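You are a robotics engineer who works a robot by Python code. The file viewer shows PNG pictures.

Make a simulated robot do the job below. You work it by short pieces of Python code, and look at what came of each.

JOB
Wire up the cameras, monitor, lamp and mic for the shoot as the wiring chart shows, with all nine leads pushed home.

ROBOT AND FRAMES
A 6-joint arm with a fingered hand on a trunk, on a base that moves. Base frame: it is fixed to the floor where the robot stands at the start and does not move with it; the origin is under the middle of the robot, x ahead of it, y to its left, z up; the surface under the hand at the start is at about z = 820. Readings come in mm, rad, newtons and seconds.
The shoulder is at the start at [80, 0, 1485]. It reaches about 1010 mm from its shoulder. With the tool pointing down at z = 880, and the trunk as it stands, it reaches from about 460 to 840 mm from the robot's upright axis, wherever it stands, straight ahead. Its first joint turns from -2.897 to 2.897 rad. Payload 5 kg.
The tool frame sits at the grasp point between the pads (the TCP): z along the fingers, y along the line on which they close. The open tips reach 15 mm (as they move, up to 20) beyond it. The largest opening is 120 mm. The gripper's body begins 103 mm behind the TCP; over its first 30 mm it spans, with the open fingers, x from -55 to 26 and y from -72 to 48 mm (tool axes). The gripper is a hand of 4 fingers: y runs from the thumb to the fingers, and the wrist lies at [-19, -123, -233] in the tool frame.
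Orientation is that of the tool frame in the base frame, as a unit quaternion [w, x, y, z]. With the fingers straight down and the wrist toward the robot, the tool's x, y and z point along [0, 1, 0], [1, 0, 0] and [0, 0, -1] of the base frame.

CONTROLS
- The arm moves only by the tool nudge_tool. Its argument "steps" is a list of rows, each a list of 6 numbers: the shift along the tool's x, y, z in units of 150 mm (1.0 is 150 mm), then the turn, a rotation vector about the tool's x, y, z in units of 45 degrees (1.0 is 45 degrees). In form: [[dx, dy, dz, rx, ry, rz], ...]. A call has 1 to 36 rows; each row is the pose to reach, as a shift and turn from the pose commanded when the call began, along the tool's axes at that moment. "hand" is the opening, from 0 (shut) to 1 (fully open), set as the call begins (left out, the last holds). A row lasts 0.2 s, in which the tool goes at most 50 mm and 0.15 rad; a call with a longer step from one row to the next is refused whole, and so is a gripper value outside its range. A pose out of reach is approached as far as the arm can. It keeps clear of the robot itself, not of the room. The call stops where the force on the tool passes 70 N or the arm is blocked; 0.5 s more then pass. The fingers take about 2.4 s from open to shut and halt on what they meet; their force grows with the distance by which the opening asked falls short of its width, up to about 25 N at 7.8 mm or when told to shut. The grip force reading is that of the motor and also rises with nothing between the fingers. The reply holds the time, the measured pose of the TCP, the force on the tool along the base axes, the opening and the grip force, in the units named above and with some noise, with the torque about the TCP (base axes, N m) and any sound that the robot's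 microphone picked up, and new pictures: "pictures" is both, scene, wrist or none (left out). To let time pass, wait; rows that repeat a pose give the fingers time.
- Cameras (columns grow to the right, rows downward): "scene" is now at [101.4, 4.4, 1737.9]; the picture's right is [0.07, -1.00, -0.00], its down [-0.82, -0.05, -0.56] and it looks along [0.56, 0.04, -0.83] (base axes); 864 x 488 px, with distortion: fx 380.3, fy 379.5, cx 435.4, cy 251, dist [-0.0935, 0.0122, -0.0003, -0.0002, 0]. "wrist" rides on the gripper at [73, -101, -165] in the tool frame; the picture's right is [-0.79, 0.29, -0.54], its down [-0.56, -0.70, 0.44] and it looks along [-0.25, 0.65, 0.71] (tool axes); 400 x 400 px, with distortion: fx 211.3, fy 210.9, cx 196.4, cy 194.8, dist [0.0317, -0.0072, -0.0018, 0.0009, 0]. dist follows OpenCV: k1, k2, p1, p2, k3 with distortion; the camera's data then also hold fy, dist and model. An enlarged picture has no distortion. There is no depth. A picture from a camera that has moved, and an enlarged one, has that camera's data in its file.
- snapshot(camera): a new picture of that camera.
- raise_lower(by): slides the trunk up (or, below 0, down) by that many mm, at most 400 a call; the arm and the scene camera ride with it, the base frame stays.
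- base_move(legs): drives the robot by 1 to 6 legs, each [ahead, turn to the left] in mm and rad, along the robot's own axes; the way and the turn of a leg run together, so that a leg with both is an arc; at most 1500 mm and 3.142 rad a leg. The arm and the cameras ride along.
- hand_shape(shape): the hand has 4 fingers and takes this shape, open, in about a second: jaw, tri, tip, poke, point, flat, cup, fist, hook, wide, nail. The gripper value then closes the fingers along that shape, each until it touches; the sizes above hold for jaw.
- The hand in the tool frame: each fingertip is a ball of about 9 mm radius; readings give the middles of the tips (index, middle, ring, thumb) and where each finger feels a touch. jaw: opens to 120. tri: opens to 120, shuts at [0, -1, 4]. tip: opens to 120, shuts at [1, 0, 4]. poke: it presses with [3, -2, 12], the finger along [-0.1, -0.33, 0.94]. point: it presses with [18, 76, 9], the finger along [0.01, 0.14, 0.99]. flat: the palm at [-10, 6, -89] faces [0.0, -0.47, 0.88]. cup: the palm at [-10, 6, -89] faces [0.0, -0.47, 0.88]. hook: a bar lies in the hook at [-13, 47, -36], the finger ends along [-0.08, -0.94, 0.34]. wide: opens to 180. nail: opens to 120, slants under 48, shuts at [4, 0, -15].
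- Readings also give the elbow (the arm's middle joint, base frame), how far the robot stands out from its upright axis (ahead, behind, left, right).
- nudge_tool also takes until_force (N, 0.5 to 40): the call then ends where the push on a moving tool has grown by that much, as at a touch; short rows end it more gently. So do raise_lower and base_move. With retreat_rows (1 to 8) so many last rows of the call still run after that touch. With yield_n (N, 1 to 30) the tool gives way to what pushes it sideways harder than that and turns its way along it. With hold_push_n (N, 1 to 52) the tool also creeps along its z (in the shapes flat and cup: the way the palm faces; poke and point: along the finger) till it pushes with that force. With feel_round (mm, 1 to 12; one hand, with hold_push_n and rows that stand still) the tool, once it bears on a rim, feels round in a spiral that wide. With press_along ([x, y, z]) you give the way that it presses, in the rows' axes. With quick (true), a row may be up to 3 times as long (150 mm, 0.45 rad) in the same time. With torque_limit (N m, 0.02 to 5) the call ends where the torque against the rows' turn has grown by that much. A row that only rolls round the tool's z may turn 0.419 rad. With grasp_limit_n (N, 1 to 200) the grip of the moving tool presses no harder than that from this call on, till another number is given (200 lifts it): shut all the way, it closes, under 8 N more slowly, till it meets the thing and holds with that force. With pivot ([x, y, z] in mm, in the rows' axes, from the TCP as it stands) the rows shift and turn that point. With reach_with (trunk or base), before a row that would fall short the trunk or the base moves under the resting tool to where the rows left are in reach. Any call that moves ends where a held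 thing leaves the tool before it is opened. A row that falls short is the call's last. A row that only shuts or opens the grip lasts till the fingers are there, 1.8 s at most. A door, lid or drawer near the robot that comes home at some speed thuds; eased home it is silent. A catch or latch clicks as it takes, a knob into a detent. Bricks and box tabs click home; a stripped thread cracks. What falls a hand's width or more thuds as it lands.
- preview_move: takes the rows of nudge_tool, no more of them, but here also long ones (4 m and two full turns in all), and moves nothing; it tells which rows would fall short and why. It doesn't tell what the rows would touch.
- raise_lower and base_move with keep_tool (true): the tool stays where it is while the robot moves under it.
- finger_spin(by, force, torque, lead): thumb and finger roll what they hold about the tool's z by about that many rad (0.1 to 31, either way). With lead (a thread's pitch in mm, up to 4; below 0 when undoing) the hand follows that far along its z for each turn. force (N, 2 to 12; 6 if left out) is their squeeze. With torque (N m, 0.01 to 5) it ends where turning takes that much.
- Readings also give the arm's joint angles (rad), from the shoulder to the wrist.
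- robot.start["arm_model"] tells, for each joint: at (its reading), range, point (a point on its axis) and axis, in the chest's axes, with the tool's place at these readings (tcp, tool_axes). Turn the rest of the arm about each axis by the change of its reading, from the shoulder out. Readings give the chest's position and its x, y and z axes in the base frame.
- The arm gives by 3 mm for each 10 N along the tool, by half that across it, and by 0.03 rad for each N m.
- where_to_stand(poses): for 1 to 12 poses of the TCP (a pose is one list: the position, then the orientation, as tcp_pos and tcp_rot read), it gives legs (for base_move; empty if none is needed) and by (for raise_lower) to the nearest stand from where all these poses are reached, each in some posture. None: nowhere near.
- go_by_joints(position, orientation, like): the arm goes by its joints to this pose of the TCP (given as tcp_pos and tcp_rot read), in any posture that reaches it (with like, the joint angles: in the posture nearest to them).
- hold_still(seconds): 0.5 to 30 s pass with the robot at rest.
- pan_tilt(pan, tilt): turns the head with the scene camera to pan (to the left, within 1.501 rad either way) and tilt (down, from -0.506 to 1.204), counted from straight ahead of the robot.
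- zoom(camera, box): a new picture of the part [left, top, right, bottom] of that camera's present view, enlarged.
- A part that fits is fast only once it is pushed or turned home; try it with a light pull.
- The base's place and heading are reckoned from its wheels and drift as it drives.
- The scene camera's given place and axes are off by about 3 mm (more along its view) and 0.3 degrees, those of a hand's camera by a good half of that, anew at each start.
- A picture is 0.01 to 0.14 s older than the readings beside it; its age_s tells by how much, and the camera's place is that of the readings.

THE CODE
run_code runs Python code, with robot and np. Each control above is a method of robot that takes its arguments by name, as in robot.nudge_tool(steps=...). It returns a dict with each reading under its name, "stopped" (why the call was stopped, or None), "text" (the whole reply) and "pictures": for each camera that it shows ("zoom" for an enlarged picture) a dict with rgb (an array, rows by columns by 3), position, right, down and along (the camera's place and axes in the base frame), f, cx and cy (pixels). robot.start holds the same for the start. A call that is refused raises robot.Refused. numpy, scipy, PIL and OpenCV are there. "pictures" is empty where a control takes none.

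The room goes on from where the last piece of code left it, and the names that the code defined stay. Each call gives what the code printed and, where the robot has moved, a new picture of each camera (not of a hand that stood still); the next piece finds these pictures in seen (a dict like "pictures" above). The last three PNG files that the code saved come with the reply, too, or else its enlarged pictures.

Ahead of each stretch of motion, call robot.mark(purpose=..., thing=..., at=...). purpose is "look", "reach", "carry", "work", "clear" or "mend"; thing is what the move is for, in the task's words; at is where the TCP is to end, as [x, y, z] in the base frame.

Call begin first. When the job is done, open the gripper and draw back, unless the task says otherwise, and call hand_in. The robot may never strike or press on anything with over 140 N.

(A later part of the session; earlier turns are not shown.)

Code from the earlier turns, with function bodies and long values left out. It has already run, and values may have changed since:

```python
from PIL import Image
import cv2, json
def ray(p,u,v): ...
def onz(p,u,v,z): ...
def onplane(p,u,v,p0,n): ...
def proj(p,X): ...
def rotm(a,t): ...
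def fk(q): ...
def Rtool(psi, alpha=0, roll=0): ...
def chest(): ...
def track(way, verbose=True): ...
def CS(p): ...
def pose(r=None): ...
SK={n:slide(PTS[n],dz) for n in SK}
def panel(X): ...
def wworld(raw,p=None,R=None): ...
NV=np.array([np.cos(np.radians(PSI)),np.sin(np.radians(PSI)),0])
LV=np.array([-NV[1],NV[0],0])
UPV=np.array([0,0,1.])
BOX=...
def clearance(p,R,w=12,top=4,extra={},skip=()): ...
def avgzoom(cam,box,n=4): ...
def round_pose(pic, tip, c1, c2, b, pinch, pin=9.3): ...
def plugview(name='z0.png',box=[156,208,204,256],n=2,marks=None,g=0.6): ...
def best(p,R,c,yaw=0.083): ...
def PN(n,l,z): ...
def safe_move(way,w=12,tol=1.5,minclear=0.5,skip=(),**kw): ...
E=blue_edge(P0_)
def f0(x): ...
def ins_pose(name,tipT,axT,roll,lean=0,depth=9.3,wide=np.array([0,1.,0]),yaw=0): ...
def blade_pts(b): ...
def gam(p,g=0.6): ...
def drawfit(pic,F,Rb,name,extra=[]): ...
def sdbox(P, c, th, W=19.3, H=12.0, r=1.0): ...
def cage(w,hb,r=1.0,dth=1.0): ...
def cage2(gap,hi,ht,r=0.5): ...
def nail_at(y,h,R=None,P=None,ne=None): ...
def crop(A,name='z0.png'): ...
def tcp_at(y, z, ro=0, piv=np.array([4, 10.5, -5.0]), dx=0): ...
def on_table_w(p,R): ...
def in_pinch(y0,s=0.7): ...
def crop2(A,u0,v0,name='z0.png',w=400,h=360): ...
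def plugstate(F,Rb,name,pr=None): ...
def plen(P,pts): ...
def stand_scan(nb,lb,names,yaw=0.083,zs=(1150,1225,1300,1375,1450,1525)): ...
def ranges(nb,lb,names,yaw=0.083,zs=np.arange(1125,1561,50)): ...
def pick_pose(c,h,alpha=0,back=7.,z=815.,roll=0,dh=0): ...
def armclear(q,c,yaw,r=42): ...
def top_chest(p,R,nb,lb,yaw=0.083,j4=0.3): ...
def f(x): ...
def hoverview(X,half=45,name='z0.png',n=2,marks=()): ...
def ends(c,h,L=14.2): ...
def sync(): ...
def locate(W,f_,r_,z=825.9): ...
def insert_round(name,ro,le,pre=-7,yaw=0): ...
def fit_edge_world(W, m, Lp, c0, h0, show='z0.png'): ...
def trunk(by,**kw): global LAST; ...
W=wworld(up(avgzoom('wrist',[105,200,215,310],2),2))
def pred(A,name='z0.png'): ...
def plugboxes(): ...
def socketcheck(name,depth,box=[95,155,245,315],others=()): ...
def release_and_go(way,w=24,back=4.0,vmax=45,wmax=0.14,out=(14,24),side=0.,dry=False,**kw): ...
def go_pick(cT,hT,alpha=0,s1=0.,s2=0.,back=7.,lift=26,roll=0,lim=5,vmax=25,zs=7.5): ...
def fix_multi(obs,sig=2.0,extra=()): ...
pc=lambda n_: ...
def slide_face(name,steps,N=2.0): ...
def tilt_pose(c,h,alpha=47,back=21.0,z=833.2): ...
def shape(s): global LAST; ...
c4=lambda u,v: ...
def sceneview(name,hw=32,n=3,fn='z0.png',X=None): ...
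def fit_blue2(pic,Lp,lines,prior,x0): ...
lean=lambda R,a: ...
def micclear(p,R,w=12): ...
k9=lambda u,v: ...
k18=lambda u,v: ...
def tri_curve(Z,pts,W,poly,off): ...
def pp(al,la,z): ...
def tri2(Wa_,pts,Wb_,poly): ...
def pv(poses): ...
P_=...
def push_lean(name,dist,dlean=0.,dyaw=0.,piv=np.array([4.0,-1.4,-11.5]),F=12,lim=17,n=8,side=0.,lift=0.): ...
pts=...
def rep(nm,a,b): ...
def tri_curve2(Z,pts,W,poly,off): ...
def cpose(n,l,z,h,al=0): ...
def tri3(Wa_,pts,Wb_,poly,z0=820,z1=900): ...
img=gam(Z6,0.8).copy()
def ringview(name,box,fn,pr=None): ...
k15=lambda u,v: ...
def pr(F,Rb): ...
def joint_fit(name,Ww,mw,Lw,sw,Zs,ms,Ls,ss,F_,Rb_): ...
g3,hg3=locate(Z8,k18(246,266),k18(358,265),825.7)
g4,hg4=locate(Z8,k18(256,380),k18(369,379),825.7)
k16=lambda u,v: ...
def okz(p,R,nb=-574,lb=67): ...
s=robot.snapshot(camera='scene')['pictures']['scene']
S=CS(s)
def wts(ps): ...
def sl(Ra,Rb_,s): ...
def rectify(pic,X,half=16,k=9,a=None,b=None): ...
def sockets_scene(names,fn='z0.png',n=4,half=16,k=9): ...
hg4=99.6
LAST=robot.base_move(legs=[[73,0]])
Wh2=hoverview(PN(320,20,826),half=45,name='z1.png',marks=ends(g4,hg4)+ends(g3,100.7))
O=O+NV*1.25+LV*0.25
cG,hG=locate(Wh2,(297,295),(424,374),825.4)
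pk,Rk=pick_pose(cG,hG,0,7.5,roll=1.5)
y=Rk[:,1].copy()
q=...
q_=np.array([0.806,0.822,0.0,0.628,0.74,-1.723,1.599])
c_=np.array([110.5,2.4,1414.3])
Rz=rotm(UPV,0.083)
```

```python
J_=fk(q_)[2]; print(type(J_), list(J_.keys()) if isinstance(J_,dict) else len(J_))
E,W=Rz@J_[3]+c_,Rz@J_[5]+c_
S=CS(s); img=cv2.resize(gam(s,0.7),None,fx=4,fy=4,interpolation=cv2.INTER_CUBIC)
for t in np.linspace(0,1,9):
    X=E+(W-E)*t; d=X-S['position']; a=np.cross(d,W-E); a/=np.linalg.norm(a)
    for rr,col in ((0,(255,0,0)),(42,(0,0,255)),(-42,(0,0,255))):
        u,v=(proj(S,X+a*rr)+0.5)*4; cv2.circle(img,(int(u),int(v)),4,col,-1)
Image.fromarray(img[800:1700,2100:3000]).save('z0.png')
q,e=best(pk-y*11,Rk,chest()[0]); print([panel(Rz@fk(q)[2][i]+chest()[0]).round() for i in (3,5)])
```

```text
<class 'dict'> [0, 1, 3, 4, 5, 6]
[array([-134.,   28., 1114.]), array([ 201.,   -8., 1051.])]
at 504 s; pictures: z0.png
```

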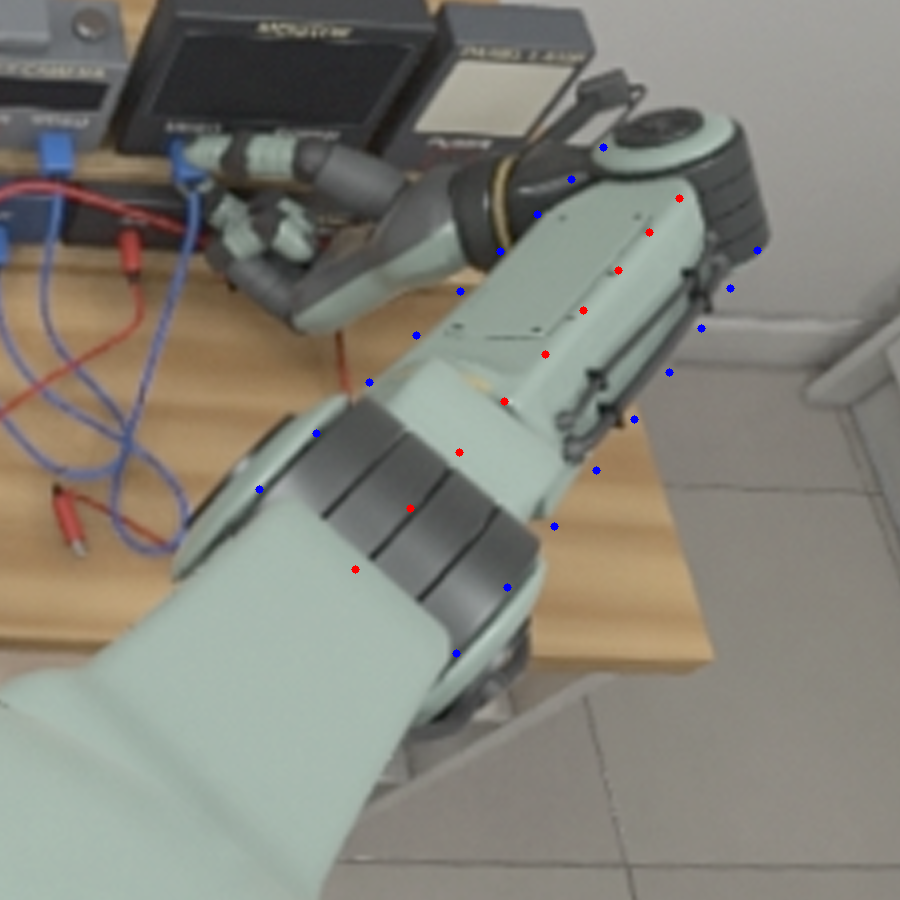

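```python
r=safe_move([(pk-y*6+UPV*46,Rk)],w=23,vmax=32); sync()
Wh3=hoverview(cG,half=45,name='z0.png',marks=ends(cG,hG,13.6))
```

```text
ik err 0.0 q end [ 0.11  1.01  0.63  0.12 -1.03 -0.21] clear (44.7, 'palm', 'chartR4')
t 505.2 p [1083.5   39.4  861.3] F [-0.1, 1.0, 0.0] T [0.0, -0.01, -0.02] w 22.7 ff 0.0 stop None
   tips [4.4, 21.3, -13.4] [2.1, -20.8, -15.9] q [0.108, 1.011, 0.0, 0.625, 0.129, -1.033, -0.22]
   > joints allow a turn about the tool's z of: [0.873, -0.175]
   cmd [1082.253   38.359  860.979] fk [1081.989   39.488  860.771] dR [0.013 0.371 0.308]
sync preview [1082.1   38.7  860.3] meas [1082.7   39.4  861. ] dR [-0.08  0.11 -0.04]
mark [243.7 304.2]
mark [308.  344.2]
mark [489.  456.6]
mark [546.6 492.4]
at 505 s; pictures: scene, wrist, z0.png
```

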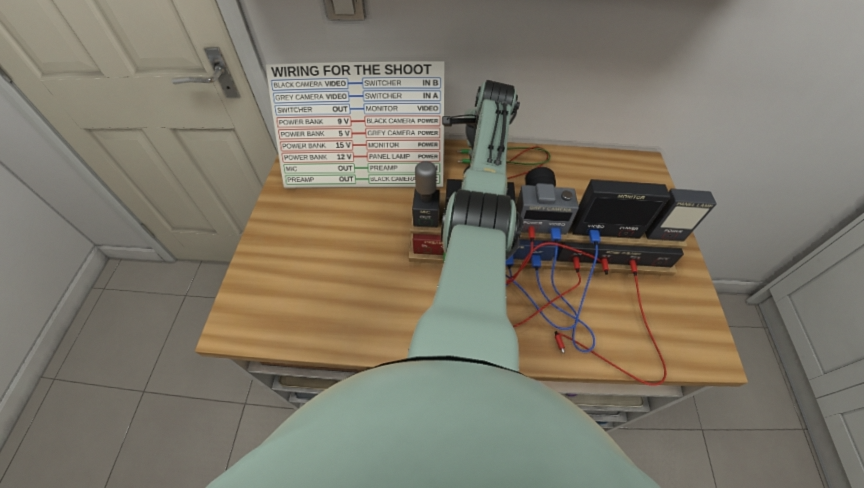

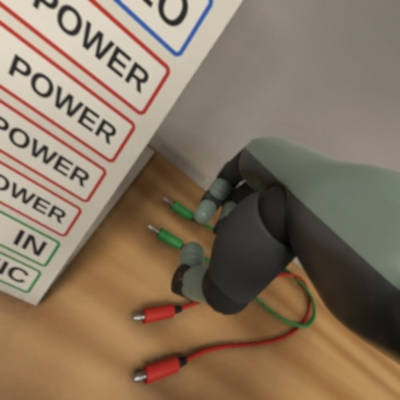

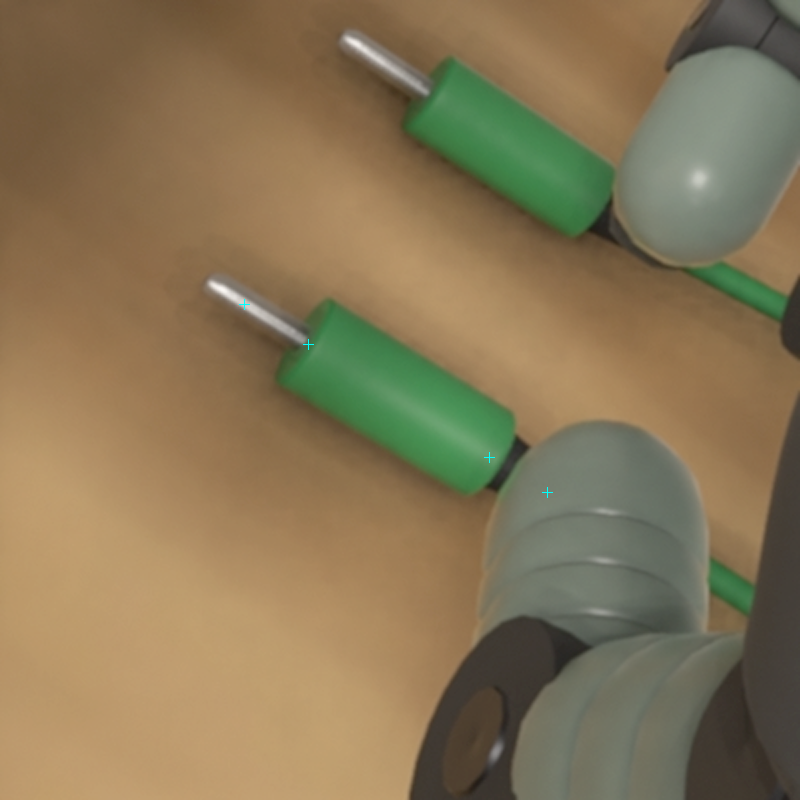

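```python
cG,hG=locate(Wh3,(304,339),(491,453),825.4)
r=go_pick(cG,hG,0,5,10,back=7.5,lift=26,roll=1.5)
P=plugview()
```

```text
[1086.2   50.6  825.4] [325.8  32.1 825.4] hd 99.7 len 28.0
near None [0.1, 0.8, -0.3] None
down z 818.4 [-0.5, 0.2, 0.0] None stopped in row 3: th
shut: w 3.1 ff 5.2 touch [[2.1, 2.4, -9.7], None, None, [1.9, -8.7, -10.3]] z 817.1
lift: w 2.6 ff 5.1 touch [[2.0, 2.5, -9.2], None, None, [2.2, -7.8, -9.6]] tips [4.7, 9.0, -14.1] [2.8, -14.9, -17.2] stop None
at 511 s; pictures: scene, wrist, z0.png
```

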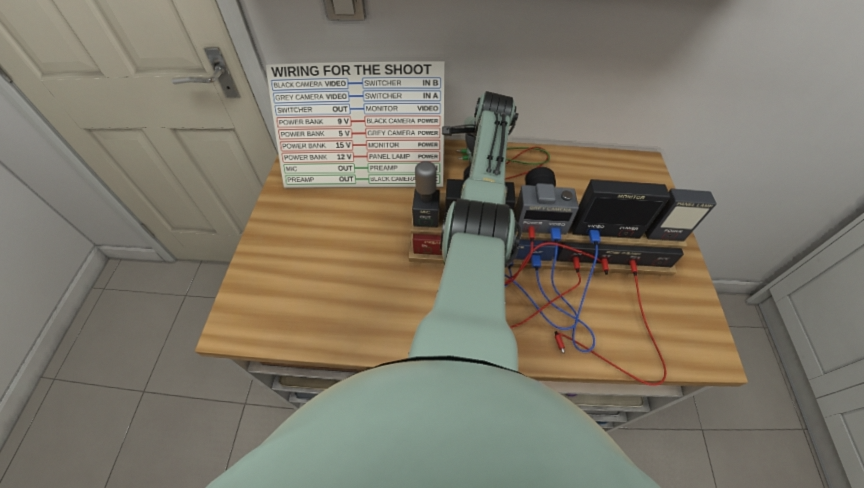

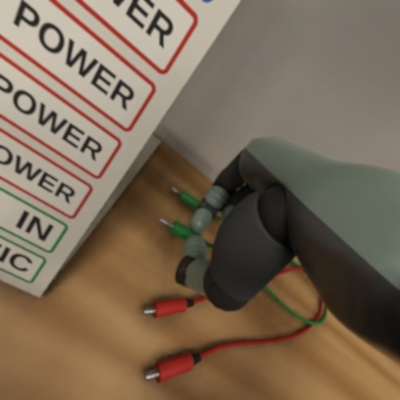

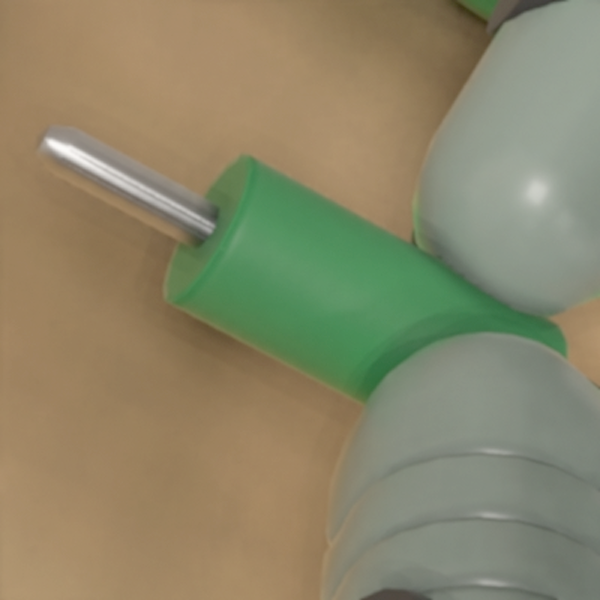

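```python
tipT,axT=round_pose(P,(46,140),(247,155),(170,303),23,(3.8,-2.5,-10),14)
BOX['wallshelf']=([238,-600,1330],[430,700,2000])
for nm,ro in (('PREIN',-15),('MICOUT',-3)):
    p_,R_=ins_pose(nm,tipT,axT,ro,3,depth=14); print(nm,okz(p_,R_,-576,68),clearance(p_,R_,12,3))
for cz_ in (1480,1530):
  print(cz_)
  for n_ in (-120,-40,40,120):
    row=[]
    for l_ in (260,340,420):
        ok=[h_ for h_ in (0,30,60,90,120,150,180) if all((lambda q,e:e<0.5 and q[3]>0.3 and q[5]>-1.97)(*best(pick_pose(PN(n_,l_,825),h_,0,7.5)[0]+UPV*dz,Rtool(h_),PN(-576,68,cz_))) for dz in (0,45))]
        row.append(ok)
    print(n_,row)
```

```text
face [26.304 -5.205 -9.352] tip [40.255 -6.367 -9.25 ] yaw -4.8 pitch 0.4 dia 11.73 grip behind face 22.7 miss 1.0 tip px [ 38.509 138.856]
PREIN (1470, 1560) [(8.3, 'index', 'plug PREOUT'), (11.6, 'thumb', 'base'), (11.8, 'index', 'relief PREOUT')]
MICOUT (1500, 1560) [(8.5, 'palm', 'michead'), (10.1, 'thumb', 'michead'), (13.3, 'thumb', 'micbase')]
1480
-120 [[30, 60, 90, 120, 150, 180], [30, 60, 90, 120, 150, 180], [30, 60, 90, 120, 150, 180]]
-40 [[30, 60, 90, 120, 150, 180], [0, 30, 60, 90, 120, 150, 180], [30, 60, 90, 120, 150, 180]]
40 [[0, 30, 60, 90, 120, 150, 180], [30, 60, 90, 120, 150, 180], [60, 90, 120, 150, 180]]
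120 [[30, 60, 90, 120, 150], [60, 90, 120, 150], [90, 120]]
1530
-120 [[30, 60, 90, 120, 150, 180], [0, 30, 60, 90, 120, 150, 180], [30, 60, 90, 120, 150, 180]]
-40 [[0, 30, 60, 90, 120, 150, 180], [30, 60, 90, 120, 150, 180], [60, 90, 120, 150, 180]]
40 [[30, 60, 90, 120, 150, 180], [60, 90, 120, 150], [90, 120, 150]]
120 [[60, 90, 120], [90, 120], []]
at 511 s; pictures: none, as the robot has not moved
```

```python
p,R=pose()
way=[(PN(305,5,950),Rtool(98,0,-6)),(PN(245,-85,1095),Rtool(92,0,-28)),(PN(203,-135,1200),Rtool(85,0,-45))]
o=track(way)
print([armclear(np.r_[x[:2],0,x[2:6]],chest()[0],0.083) for x in o[::3]])
print(clearance(way[-1][0]+UPV*215,way[-1][1],12,3))
robot.mark(purpose='carry',thing='green lead, out from behind the stand',at=[float(v) for v in way[-1][0]+UPV*215])
r=safe_move(way,vmax=26,wmax=0.1,hand=0,grasp_limit_n=12,skip=['table'])
Z=CS(avgzoom('scene',[400,90,640,225],2)); Image.fromarray(cv2.resize(gam(Z,0.7),None,fx=1.5,fy=1.5,interpolation=cv2.INTER_CUBIC)).save('z0.png')
```

```text
rows 12 min [ 0.12  0.67  0.76  0.13 -1.31 -0.22] max [ 0.38  0.95  1.96  0.23 -1.07 -0.11] err 0.0 end [   0.38    0.67    1.96    0.22   -1.21   -0.11    0.    533.54  -65.43 1000.91]
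[(36, 'BChump'), (71, 'BChump'), (119, 'BC'), (141, 'table')]
[(18.4, 'index', 'wallshelf'), (38.9, 'curled', 'wallshelf'), (46.6, 'thumb', 'wallshelf')]
ik err 0.0 q end [ 0.38  0.67  1.96  0.22 -1.21 -0.11] clear (48.1, 'palm', 'chartR3')
t 515.0 p [ 974.5 -126.8 1199. ] F [0.0, 0.2, -0.2] T [0.02, 0.03, 0.0] w 2.1 ff 12.1 stop None
   tips [4.7, 9.0, -14.1] [2.4, -13.5, -16.3] q [0.384, 0.654, 0.0, 1.977, 0.223, -1.21, -0.105]
   > touch: [[1.4, 3.1, -7.8], -, -, [-0.1, -7.9, -7.5]]
   > joints allow a turn about the tool's z of: [1.92, -1.92]
   cmd [ 978.083 -126.39  1200.   ] fk [ 973.795 -127.031 1197.815] dR [ 0.288 -0.302  0.036]
at 515 s; pictures: scene, wrist, z0.png
```

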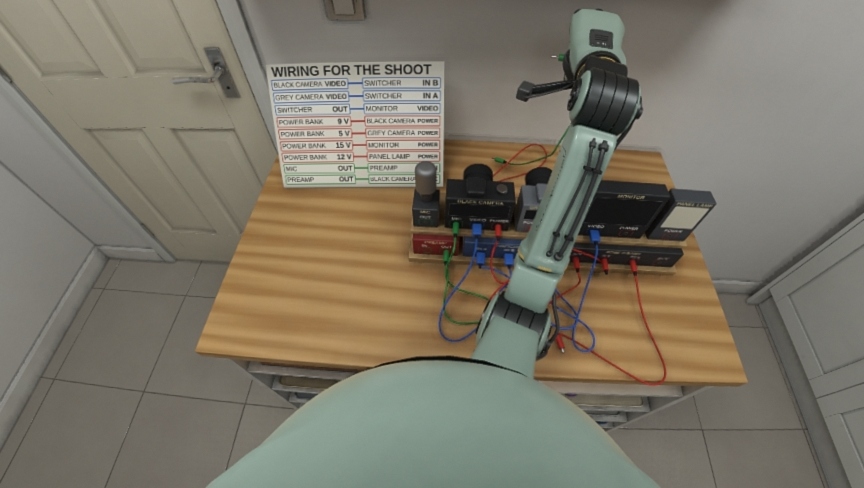

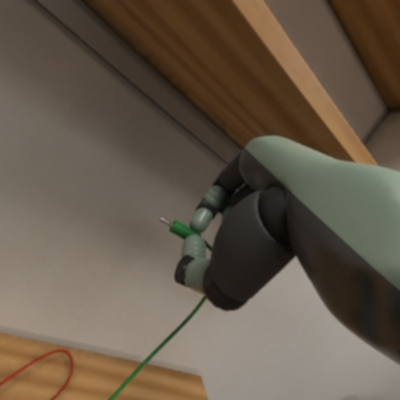

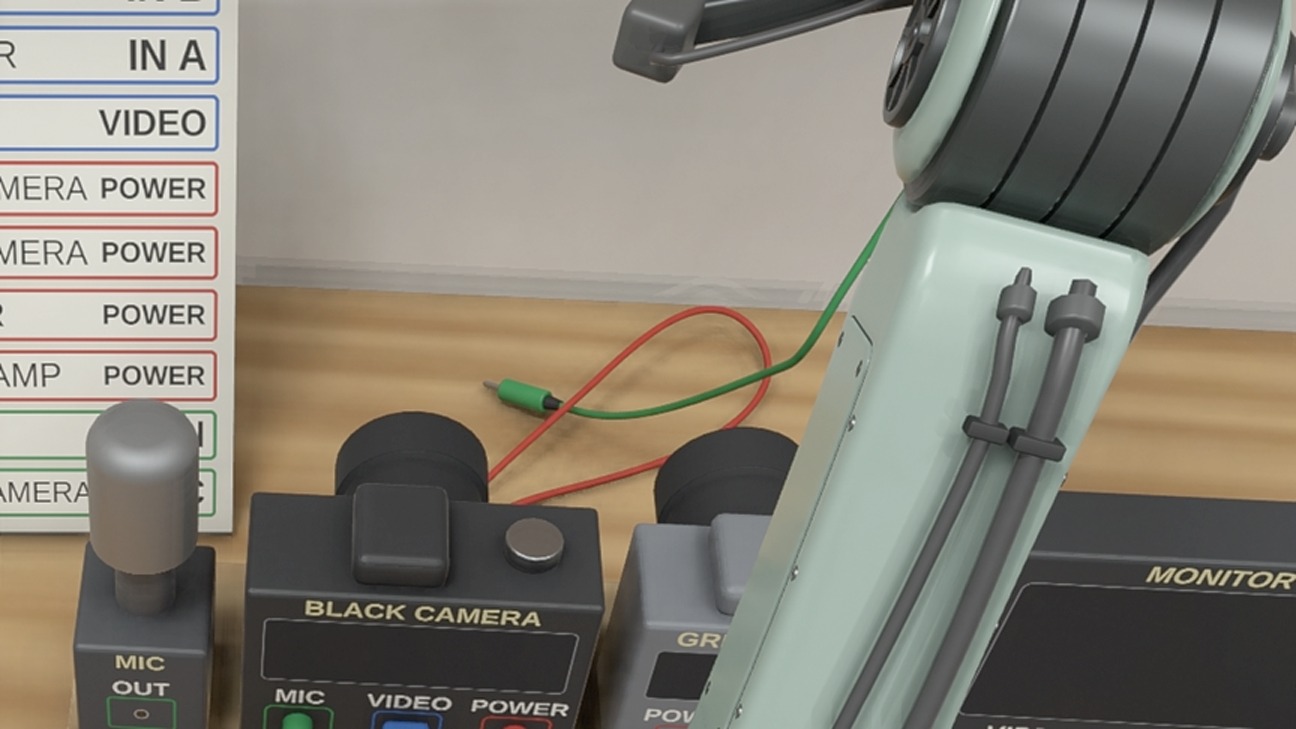

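```python
sync(); P=plugview(marks=[tipT,tipT-axT*14])
Wn=hoverview(PN(250,-135,1330),half=120,name='z1.png',marks=[PN(238,l_,1330) for l_ in (-100,-200,-300,-400)]+[PN(238,l_,1366) for l_ in (-100,-200,-300,-400)])
```

```text
sync preview [ 975.  -125.2 1197.5] meas [ 974.1 -126.9 1198.4] dR [ 0.04 -0.22  0.12]
mark [350.6 320.5]
mark [537.7 508. ]
mark [673.9 644.5]
mark [777.5 748.3]
mark [419.6 223. ]
mark [596.8 427. ]
mark [725.6 575.3]
mark [823.4 687.9]
at 515 s; pictures: scene, wrist, z0.png, z1.png
```

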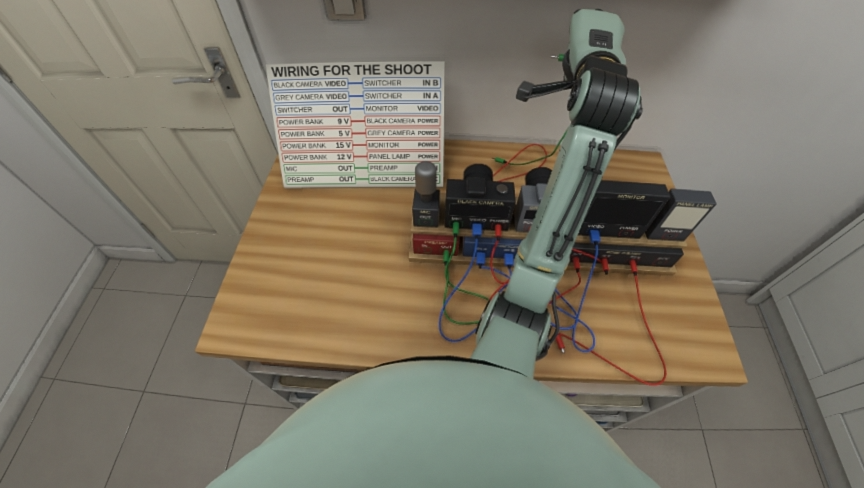

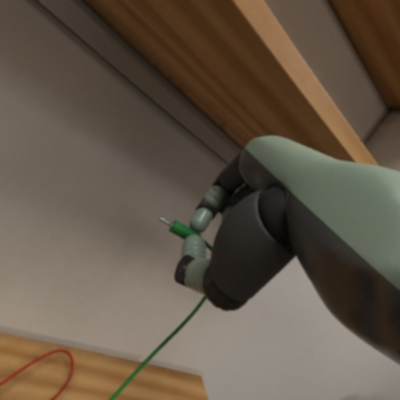

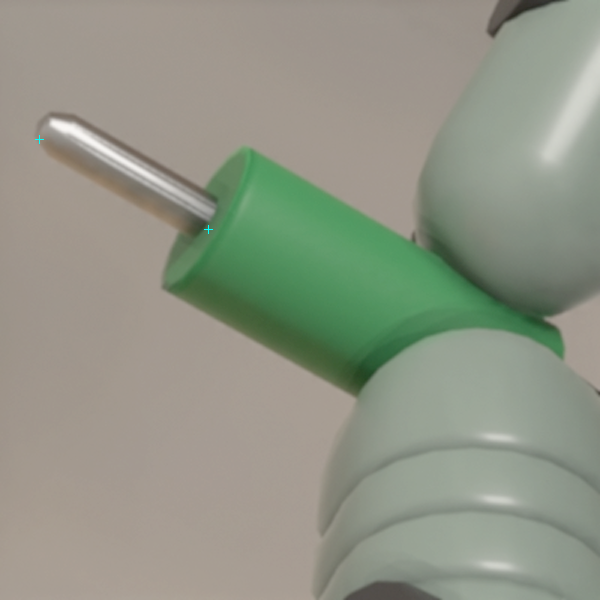

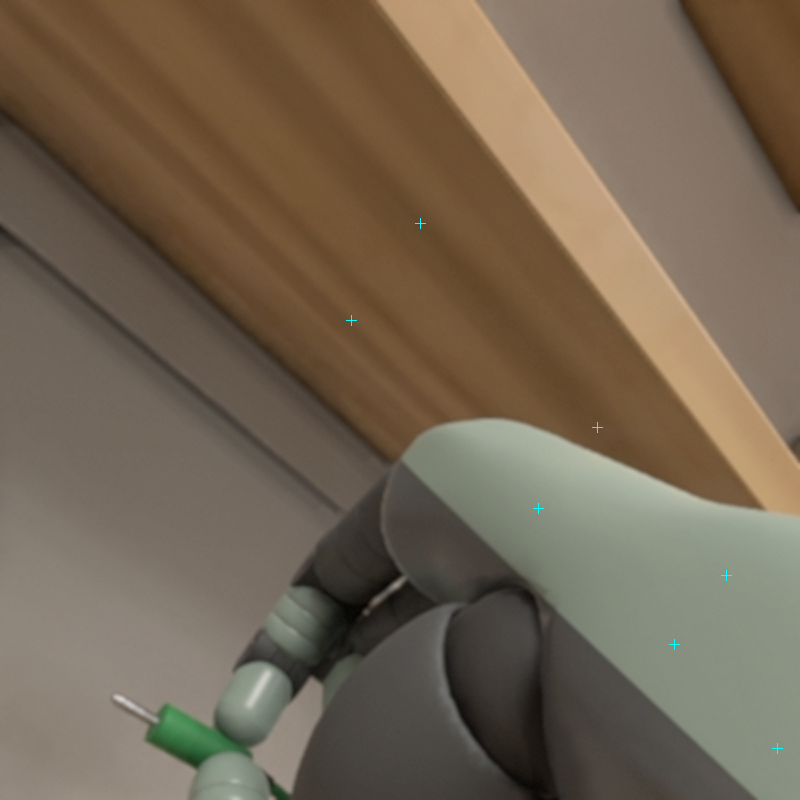

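```python
def edge2d(pic,uvs):
    # rays projected in the (n,z) plane
    out=[]
    for uv in uvs:
        o,d=ray(pic,*uv); out.append((panel(o)[[0,2]],np.array([d@NV,d[2]])/np.hypot(d@NV,d[2])))
    print([np.round(x,3) for x in out]); return out[0][0],np.mean([x[1] for x in out],0)
a=edge2d(Wn,[(378,0),(570,253),(765,510)]); a2=edge2d(Wn,[(472,0),(800,460)])
b=edge2d(CS(s),[k18(400,20),k18(800,22),k18(1380,65)])
t=np.linalg.solve(np.stack([a[1],-b[1]],1),b[0]-a[0]); Eg=a[0]+a[1]*t[0]; print('lower front edge',Eg,'top z',a2[0][1]+(Eg[0]-a2[0][0])*a2[1][1]/a2[1][0])
Image.fromarray(cv2.resize(gam(s,0.7)[:120],None,fx=1.8,fy=1.8,interpolation=cv2.INTER_CUBIC)).save('z0.png')
w_=edge2d(Wn,[(0,112),(390,463)]); print('wall line z at n=426',w_[0][1]+(426-w_[0][0])*w_[1][1]/w_[1][0])
```

```text
[array([[  23.092, 1244.25 ],
       [   0.813,    0.582]]), array([[  23.092, 1244.25 ],
       [   0.814,    0.58 ]]), array([[  23.092, 1244.25 ],
       [   0.816,    0.578]])]
[array([[  23.092, 1244.25 ],
       [   0.774,    0.633]]), array([[  23.092, 1244.25 ],
       [   0.772,    0.635]])]
[array([[-550.316, 1665.68 ],
       [   0.926,   -0.377]]), array([[-550.316, 1665.68 ],
       [   0.925,   -0.38 ]]), array([[-550.316, 1665.68 ],
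       [   0.927,   -0.376]])]
lower front edge [ 190.654 1363.585] top z 1381.6374609599188
[array([[  23.092, 1244.25 ],
       [   0.962,    0.272]]), array([[  23.092, 1244.25 ],
       [   0.961,    0.275]])]
wall line z at n=426 1358.8134424244392
at 515 s; pictures: z0.png
```

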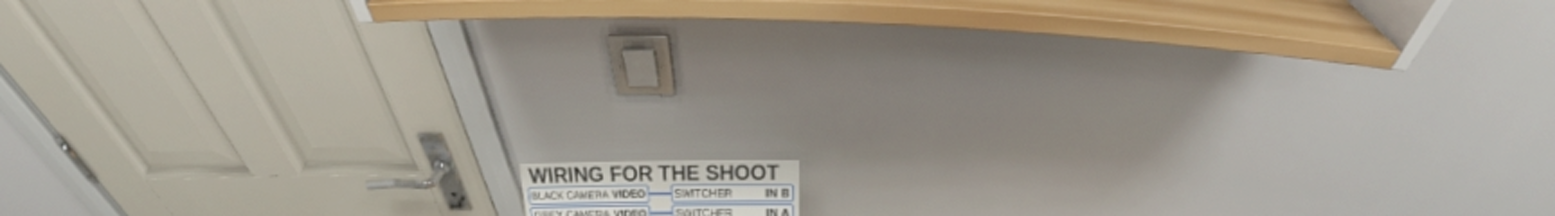

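```python
BOX['wallshelf']=([190,-760,1362],[430,760,2000])
way=[(PN(168,-135,1262),Rtool(85,0,-49)),(PN(146,-130,1325),Rtool(85,0,-52))]
print(clearance(way[-1][0]+UPV*215,way[-1][1],12,2))
r=safe_move(way,vmax=16,wmax=0.1)
Z=CS(avgzoom('scene',[400,70,680,228],2)); Image.fromarray(cv2.resize(gam(Z,0.7),None,fx=1.5,fy=1.5,interpolation=cv2.INTER_CUBIC)).save('z0.png')
```

```text
[(31.7, 'index', 'wallshelf'), (54.5, 'curled', 'wallshelf')]
ik err 0.0 q end [ 0.42  0.81  2.15  0.25 -1.41 -0.05] clear (29.7, 'index', 'wallshelf')
t 517.6 p [ 921.3 -124.9 1324.6] F [0.4, 0.4, -0.7] T [0.01, 0.0, -0.02] w 2.1 ff 11.9 stop None
   tips [4.7, 9.0, -14.1] [3.3, -15.4, -16.0] q [0.421, 0.806, 0.0, 2.157, 0.248, -1.415, -0.047]
   > touch: [[1.6, 3.0, -8.4], -, -, [-0.2, -7.9, -8.4]]
   > joints allow a turn about the tool's z of: [1.571, -1.571]
   cmd [ 920.864 -126.257 1325.   ] fk [ 919.776 -125.876 1324.208] dR [-0.299  0.152 -0.288]
at 518 s; pictures: scene, wrist, z0.png
```

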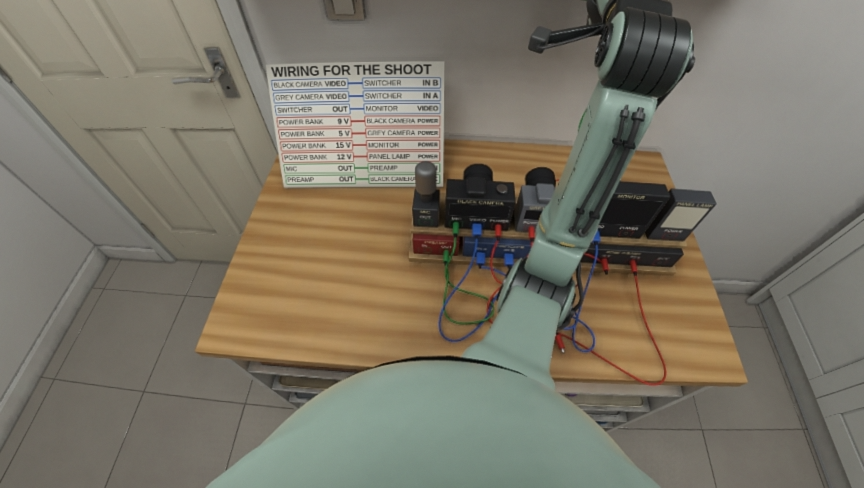

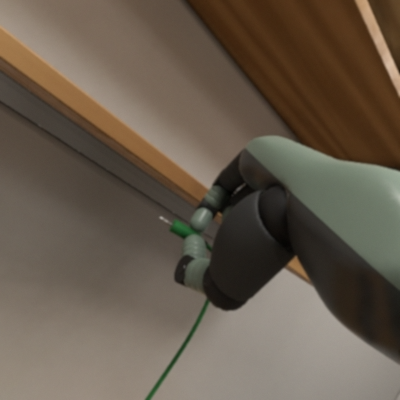

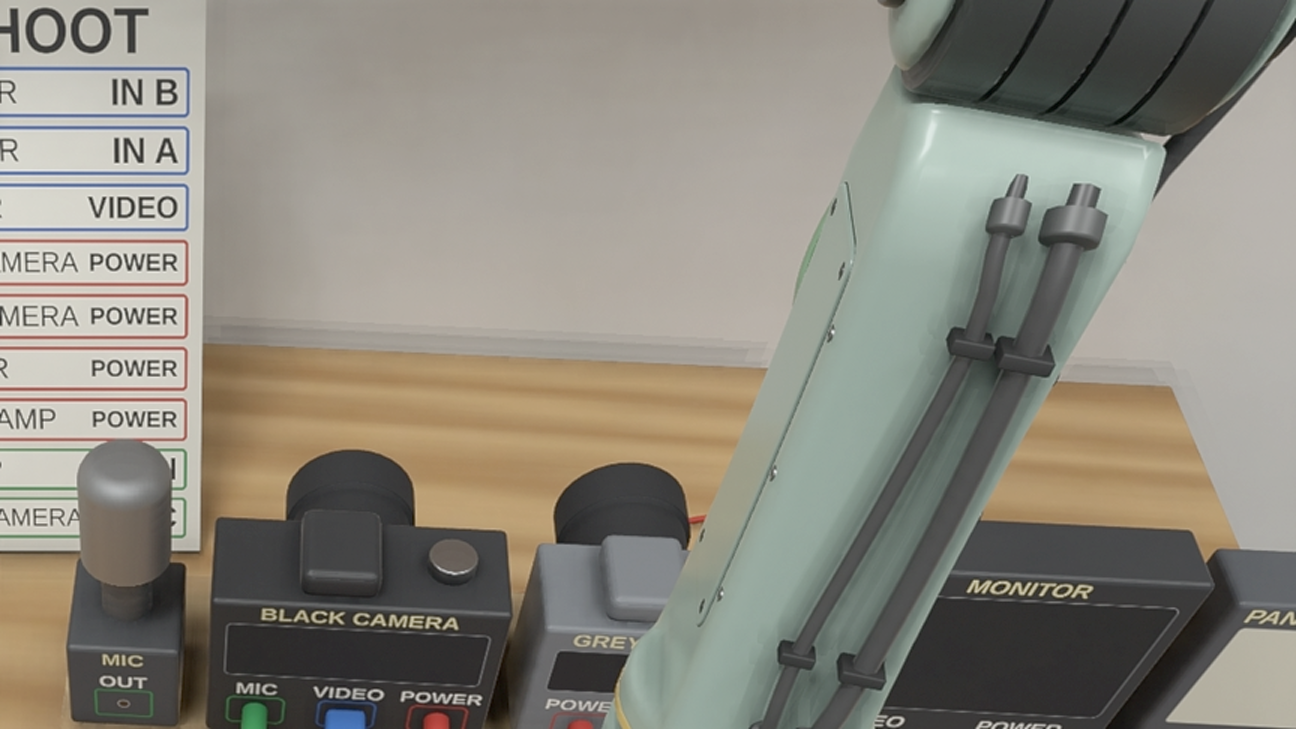

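```python
print(panel(onz(Z,*k15(698,520),822)), [panel(onplane(Z,*k15(808,255),PN(n_,0,0),NV)).round() for n_ in (130,150,170)])
Z2=CS(avgzoom('scene',[480,150,600,217],4)); Image.fromarray(cv2.resize(gam(Z2,0.55),None,fx=1.5,fy=1.5,interpolation=cv2.INTER_CUBIC)).save('z0.png')
W_=wworld(robot.snapshot(camera='wrist')['pictures']['wrist'])
for uv in [(205,305),(180,350),(150,398)]: print([panel(onplane(W_,*uv,PN(n_,0,0),NV)).round() for n_ in (140,160)])
for z_ in (1300,1513):
    cam=np.array(Z['position'])+UPV*(z_-1298); pc_=panel(cam); print(z_,pc_.round(),'visible beyond n=',[round(n0+(n0-pc_[0])*(z0-822)/(pc_[2]-z0)) for n0,z0 in ((85,1001),(80,994),(62,1041),(135,980),(130,907))])
```

```text
[ 276.608 -212.245  822.   ] [array([ 130., -161., 1119.]), array([ 150., -168., 1105.]), array([ 170., -176., 1091.])]
[array([ 140., -182., 1275.]), array([ 160., -200., 1267.])]
[array([ 140., -186., 1225.]), array([ 160., -204., 1211.])]
[array([ 140., -186., 1172.]), array([ 160., -204., 1152.])]
1300 [-474.   72. 1551.] visible beyond n= [267, 251, 292, 304, 210]
1513 [-474.   72. 1764.] visible beyond n= [216, 204, 224, 258, 190]
at 521 s; pictures: z0.png
```

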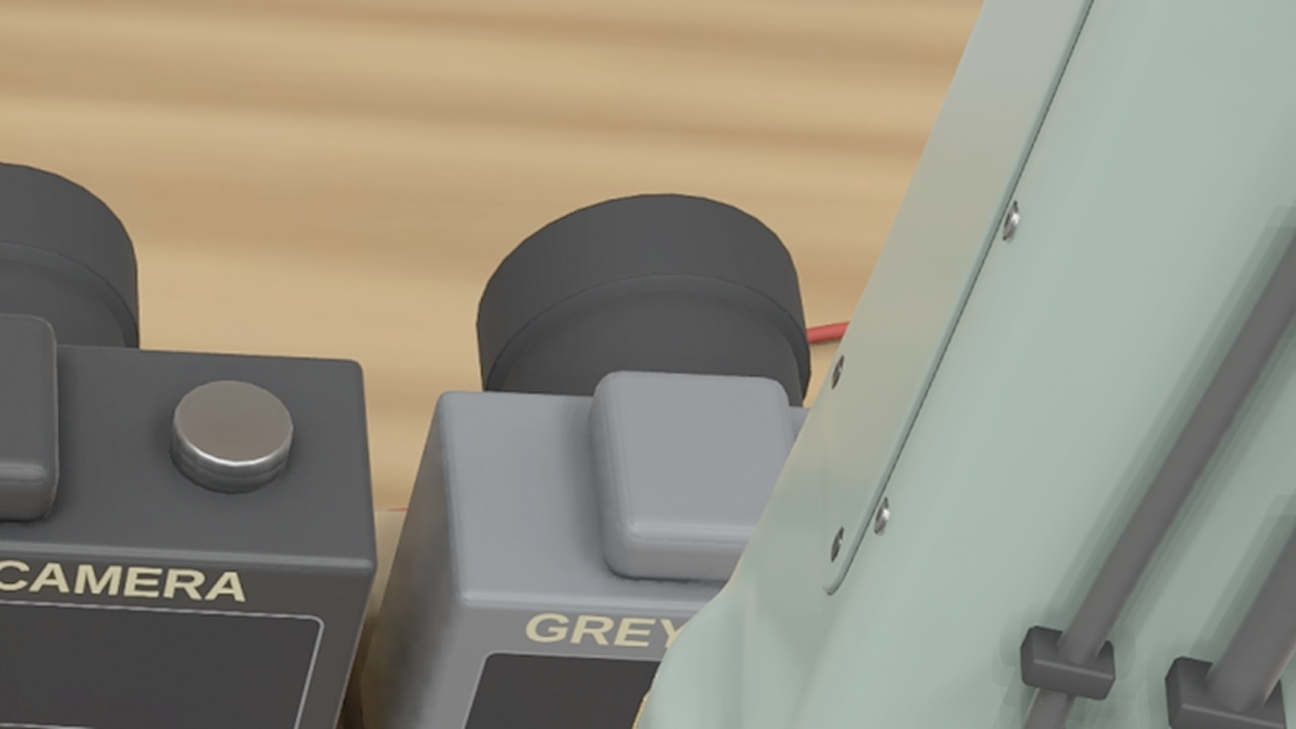

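```python
trunk(1515-chest()[0][2]); sync()
Z=CS(avgzoom('scene',[400,110,660,256],3)); Image.fromarray(cv2.resize(gam(Z,0.7),None,fx=1.5,fy=1.5,interpolation=cv2.INTER_CUBIC)).save('z0.png')
```

```text
trunk [185.7, 10.0, 1345.7] stop the held thing left the tool; the commanded pose is now the measured one cmd [ 920.9 -126.3 1542.8] meas [ 920.8 -125.1 1381.1] F [0.6, 0.4, 0.3]
sync preview [ 920.4 -125.3 1381. ] meas [ 920.8 -125.1 1381.1] dR [ 0.01 -0.06  0.09]
at 525 s; pictures: scene, wrist, z0.png
```

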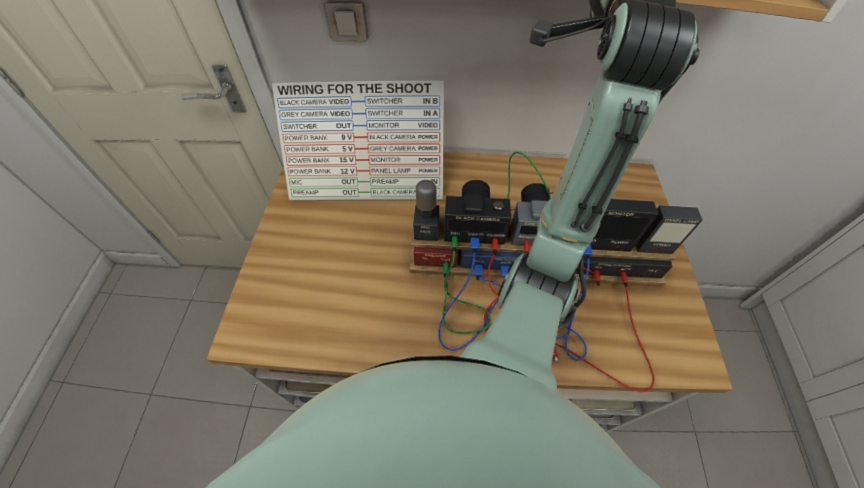

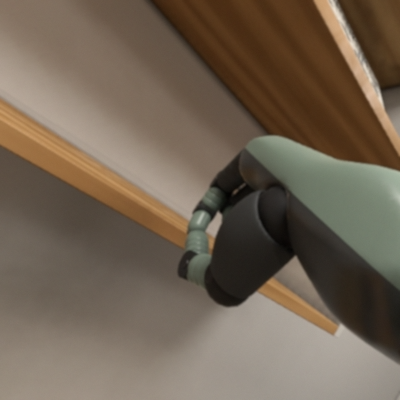

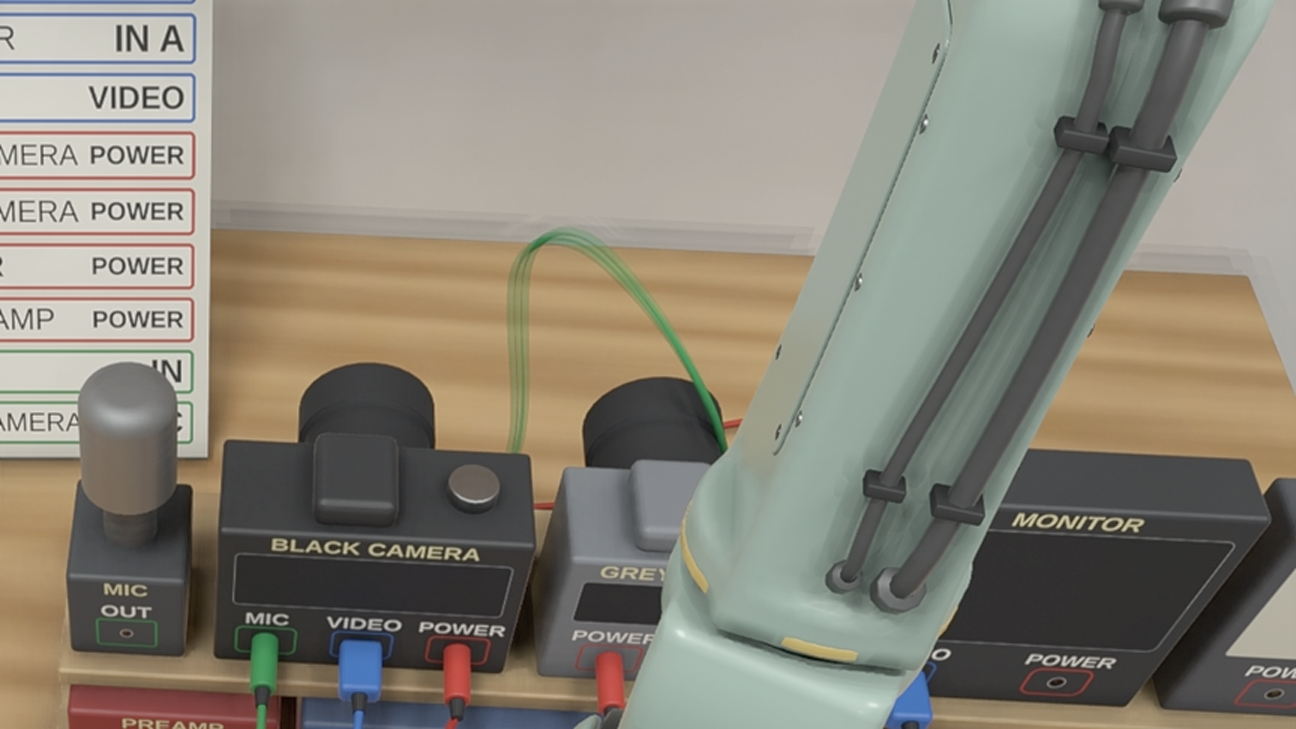

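```python
print(LAST['text'])
Z=CS(avgzoom('scene',[470,135,610,214],3)); Image.fromarray(cv2.resize(gam(Z,0.6),None,fx=1.5,fy=1.5,interpolation=cv2.INTER_CUBIC)).save('z0.png')
```

```text
clock: 525.1
tcp_pos: [920.6, -125.0, 1381.4]
tcp_rot: [0.325, 0.662, 0.607, 0.295]
contact_force: [0.6, 0.4, 0.3]
ft_torque: [-0.02, 0.0, 0.0]
width: 0.0
finger_force: 11.5
shape: nail
fingertips: [[7.4, 3.6, -15.6], [-10.9, -3.0, -69.4], [-32.7, -5.0, -77.7], [2.4, -10.5, -17.3]]
joint angles: [0.421, 0.827, 0.0, 2.152, 0.248, -1.429, -0.044]
elbow: [573.5, -88.9, 1096.8]
trunk travel left (down, up): [-626.0, 214.0]
robot x, y, heading: [186.6, 8.5, 0.083]
stands out: [737.0, 296.0, 338.0, 338.0]
chest position: [185.7, 10.0, 1345.7]
chest axes: [[0.9964, 0.0852, -0.001], [-0.0852, 0.9964, 0.0003], [0.001, -0.0002, 1.0]]
head pan, tilt: [0.066, 0.972]
heard: thud
stopped: the held thing left the tool; the commanded pose is now the measured one
at 526 s; pictures: z0.png
```

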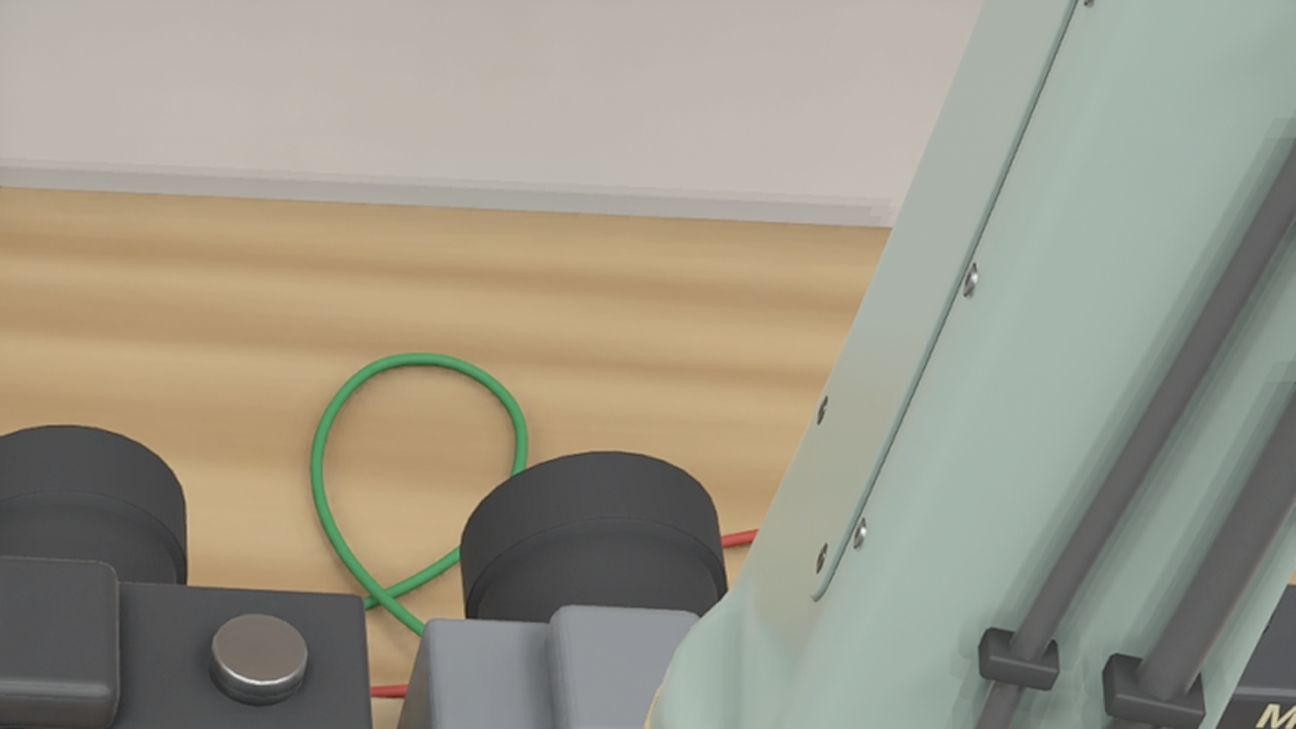

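```python
T1=PN(218,-175,1068); R1=Rtool(100,0,2)
way=[(PN(135,-140,1270),Rtool(90,0,-35)),(PN(165,-160,1130),Rtool(97,0,-8)),(T1,R1)]
robot.mark(purpose='mend',thing='green lead that fell behind the stand',at=[float(v) for v in T1])
r=safe_move(way,w=23,hand=23/120); sync()
Wl=hoverview(PN(230,-90,826),half=105,name='z0.png',n=3)
```

```text
ik err 0.0 q end [ 0.43  0.97  1.2   0.29 -1.62 -0.42] clear (28.2, 'index', 'wallshelf')
t 529.1 p [ 997.5 -164.6 1067.5] F [0.0, 0.2, 0.1] T [0.03, -0.02, -0.01] w 23.0 ff 0.0 stop None
   tips [3.9, 21.2, -14.4] [3.1, -21.7, -16.1] q [0.426, 0.967, 0.0, 1.197, 0.286, -1.614, -0.422]
   > joints allow a turn about the tool's z of: [1.92, -0.698]
   cmd [ 996.431 -164.969 1068.   ] fk [ 997.263 -166.262 1067.487] dR [-0.072  0.027 -0.021]
sync preview [ 996.6 -165.4 1067.9] meas [ 997.4 -165.4 1067.5] dR [-0.01  0.06 -0.02]
at 529 s; pictures: scene, wrist, z0.png
```

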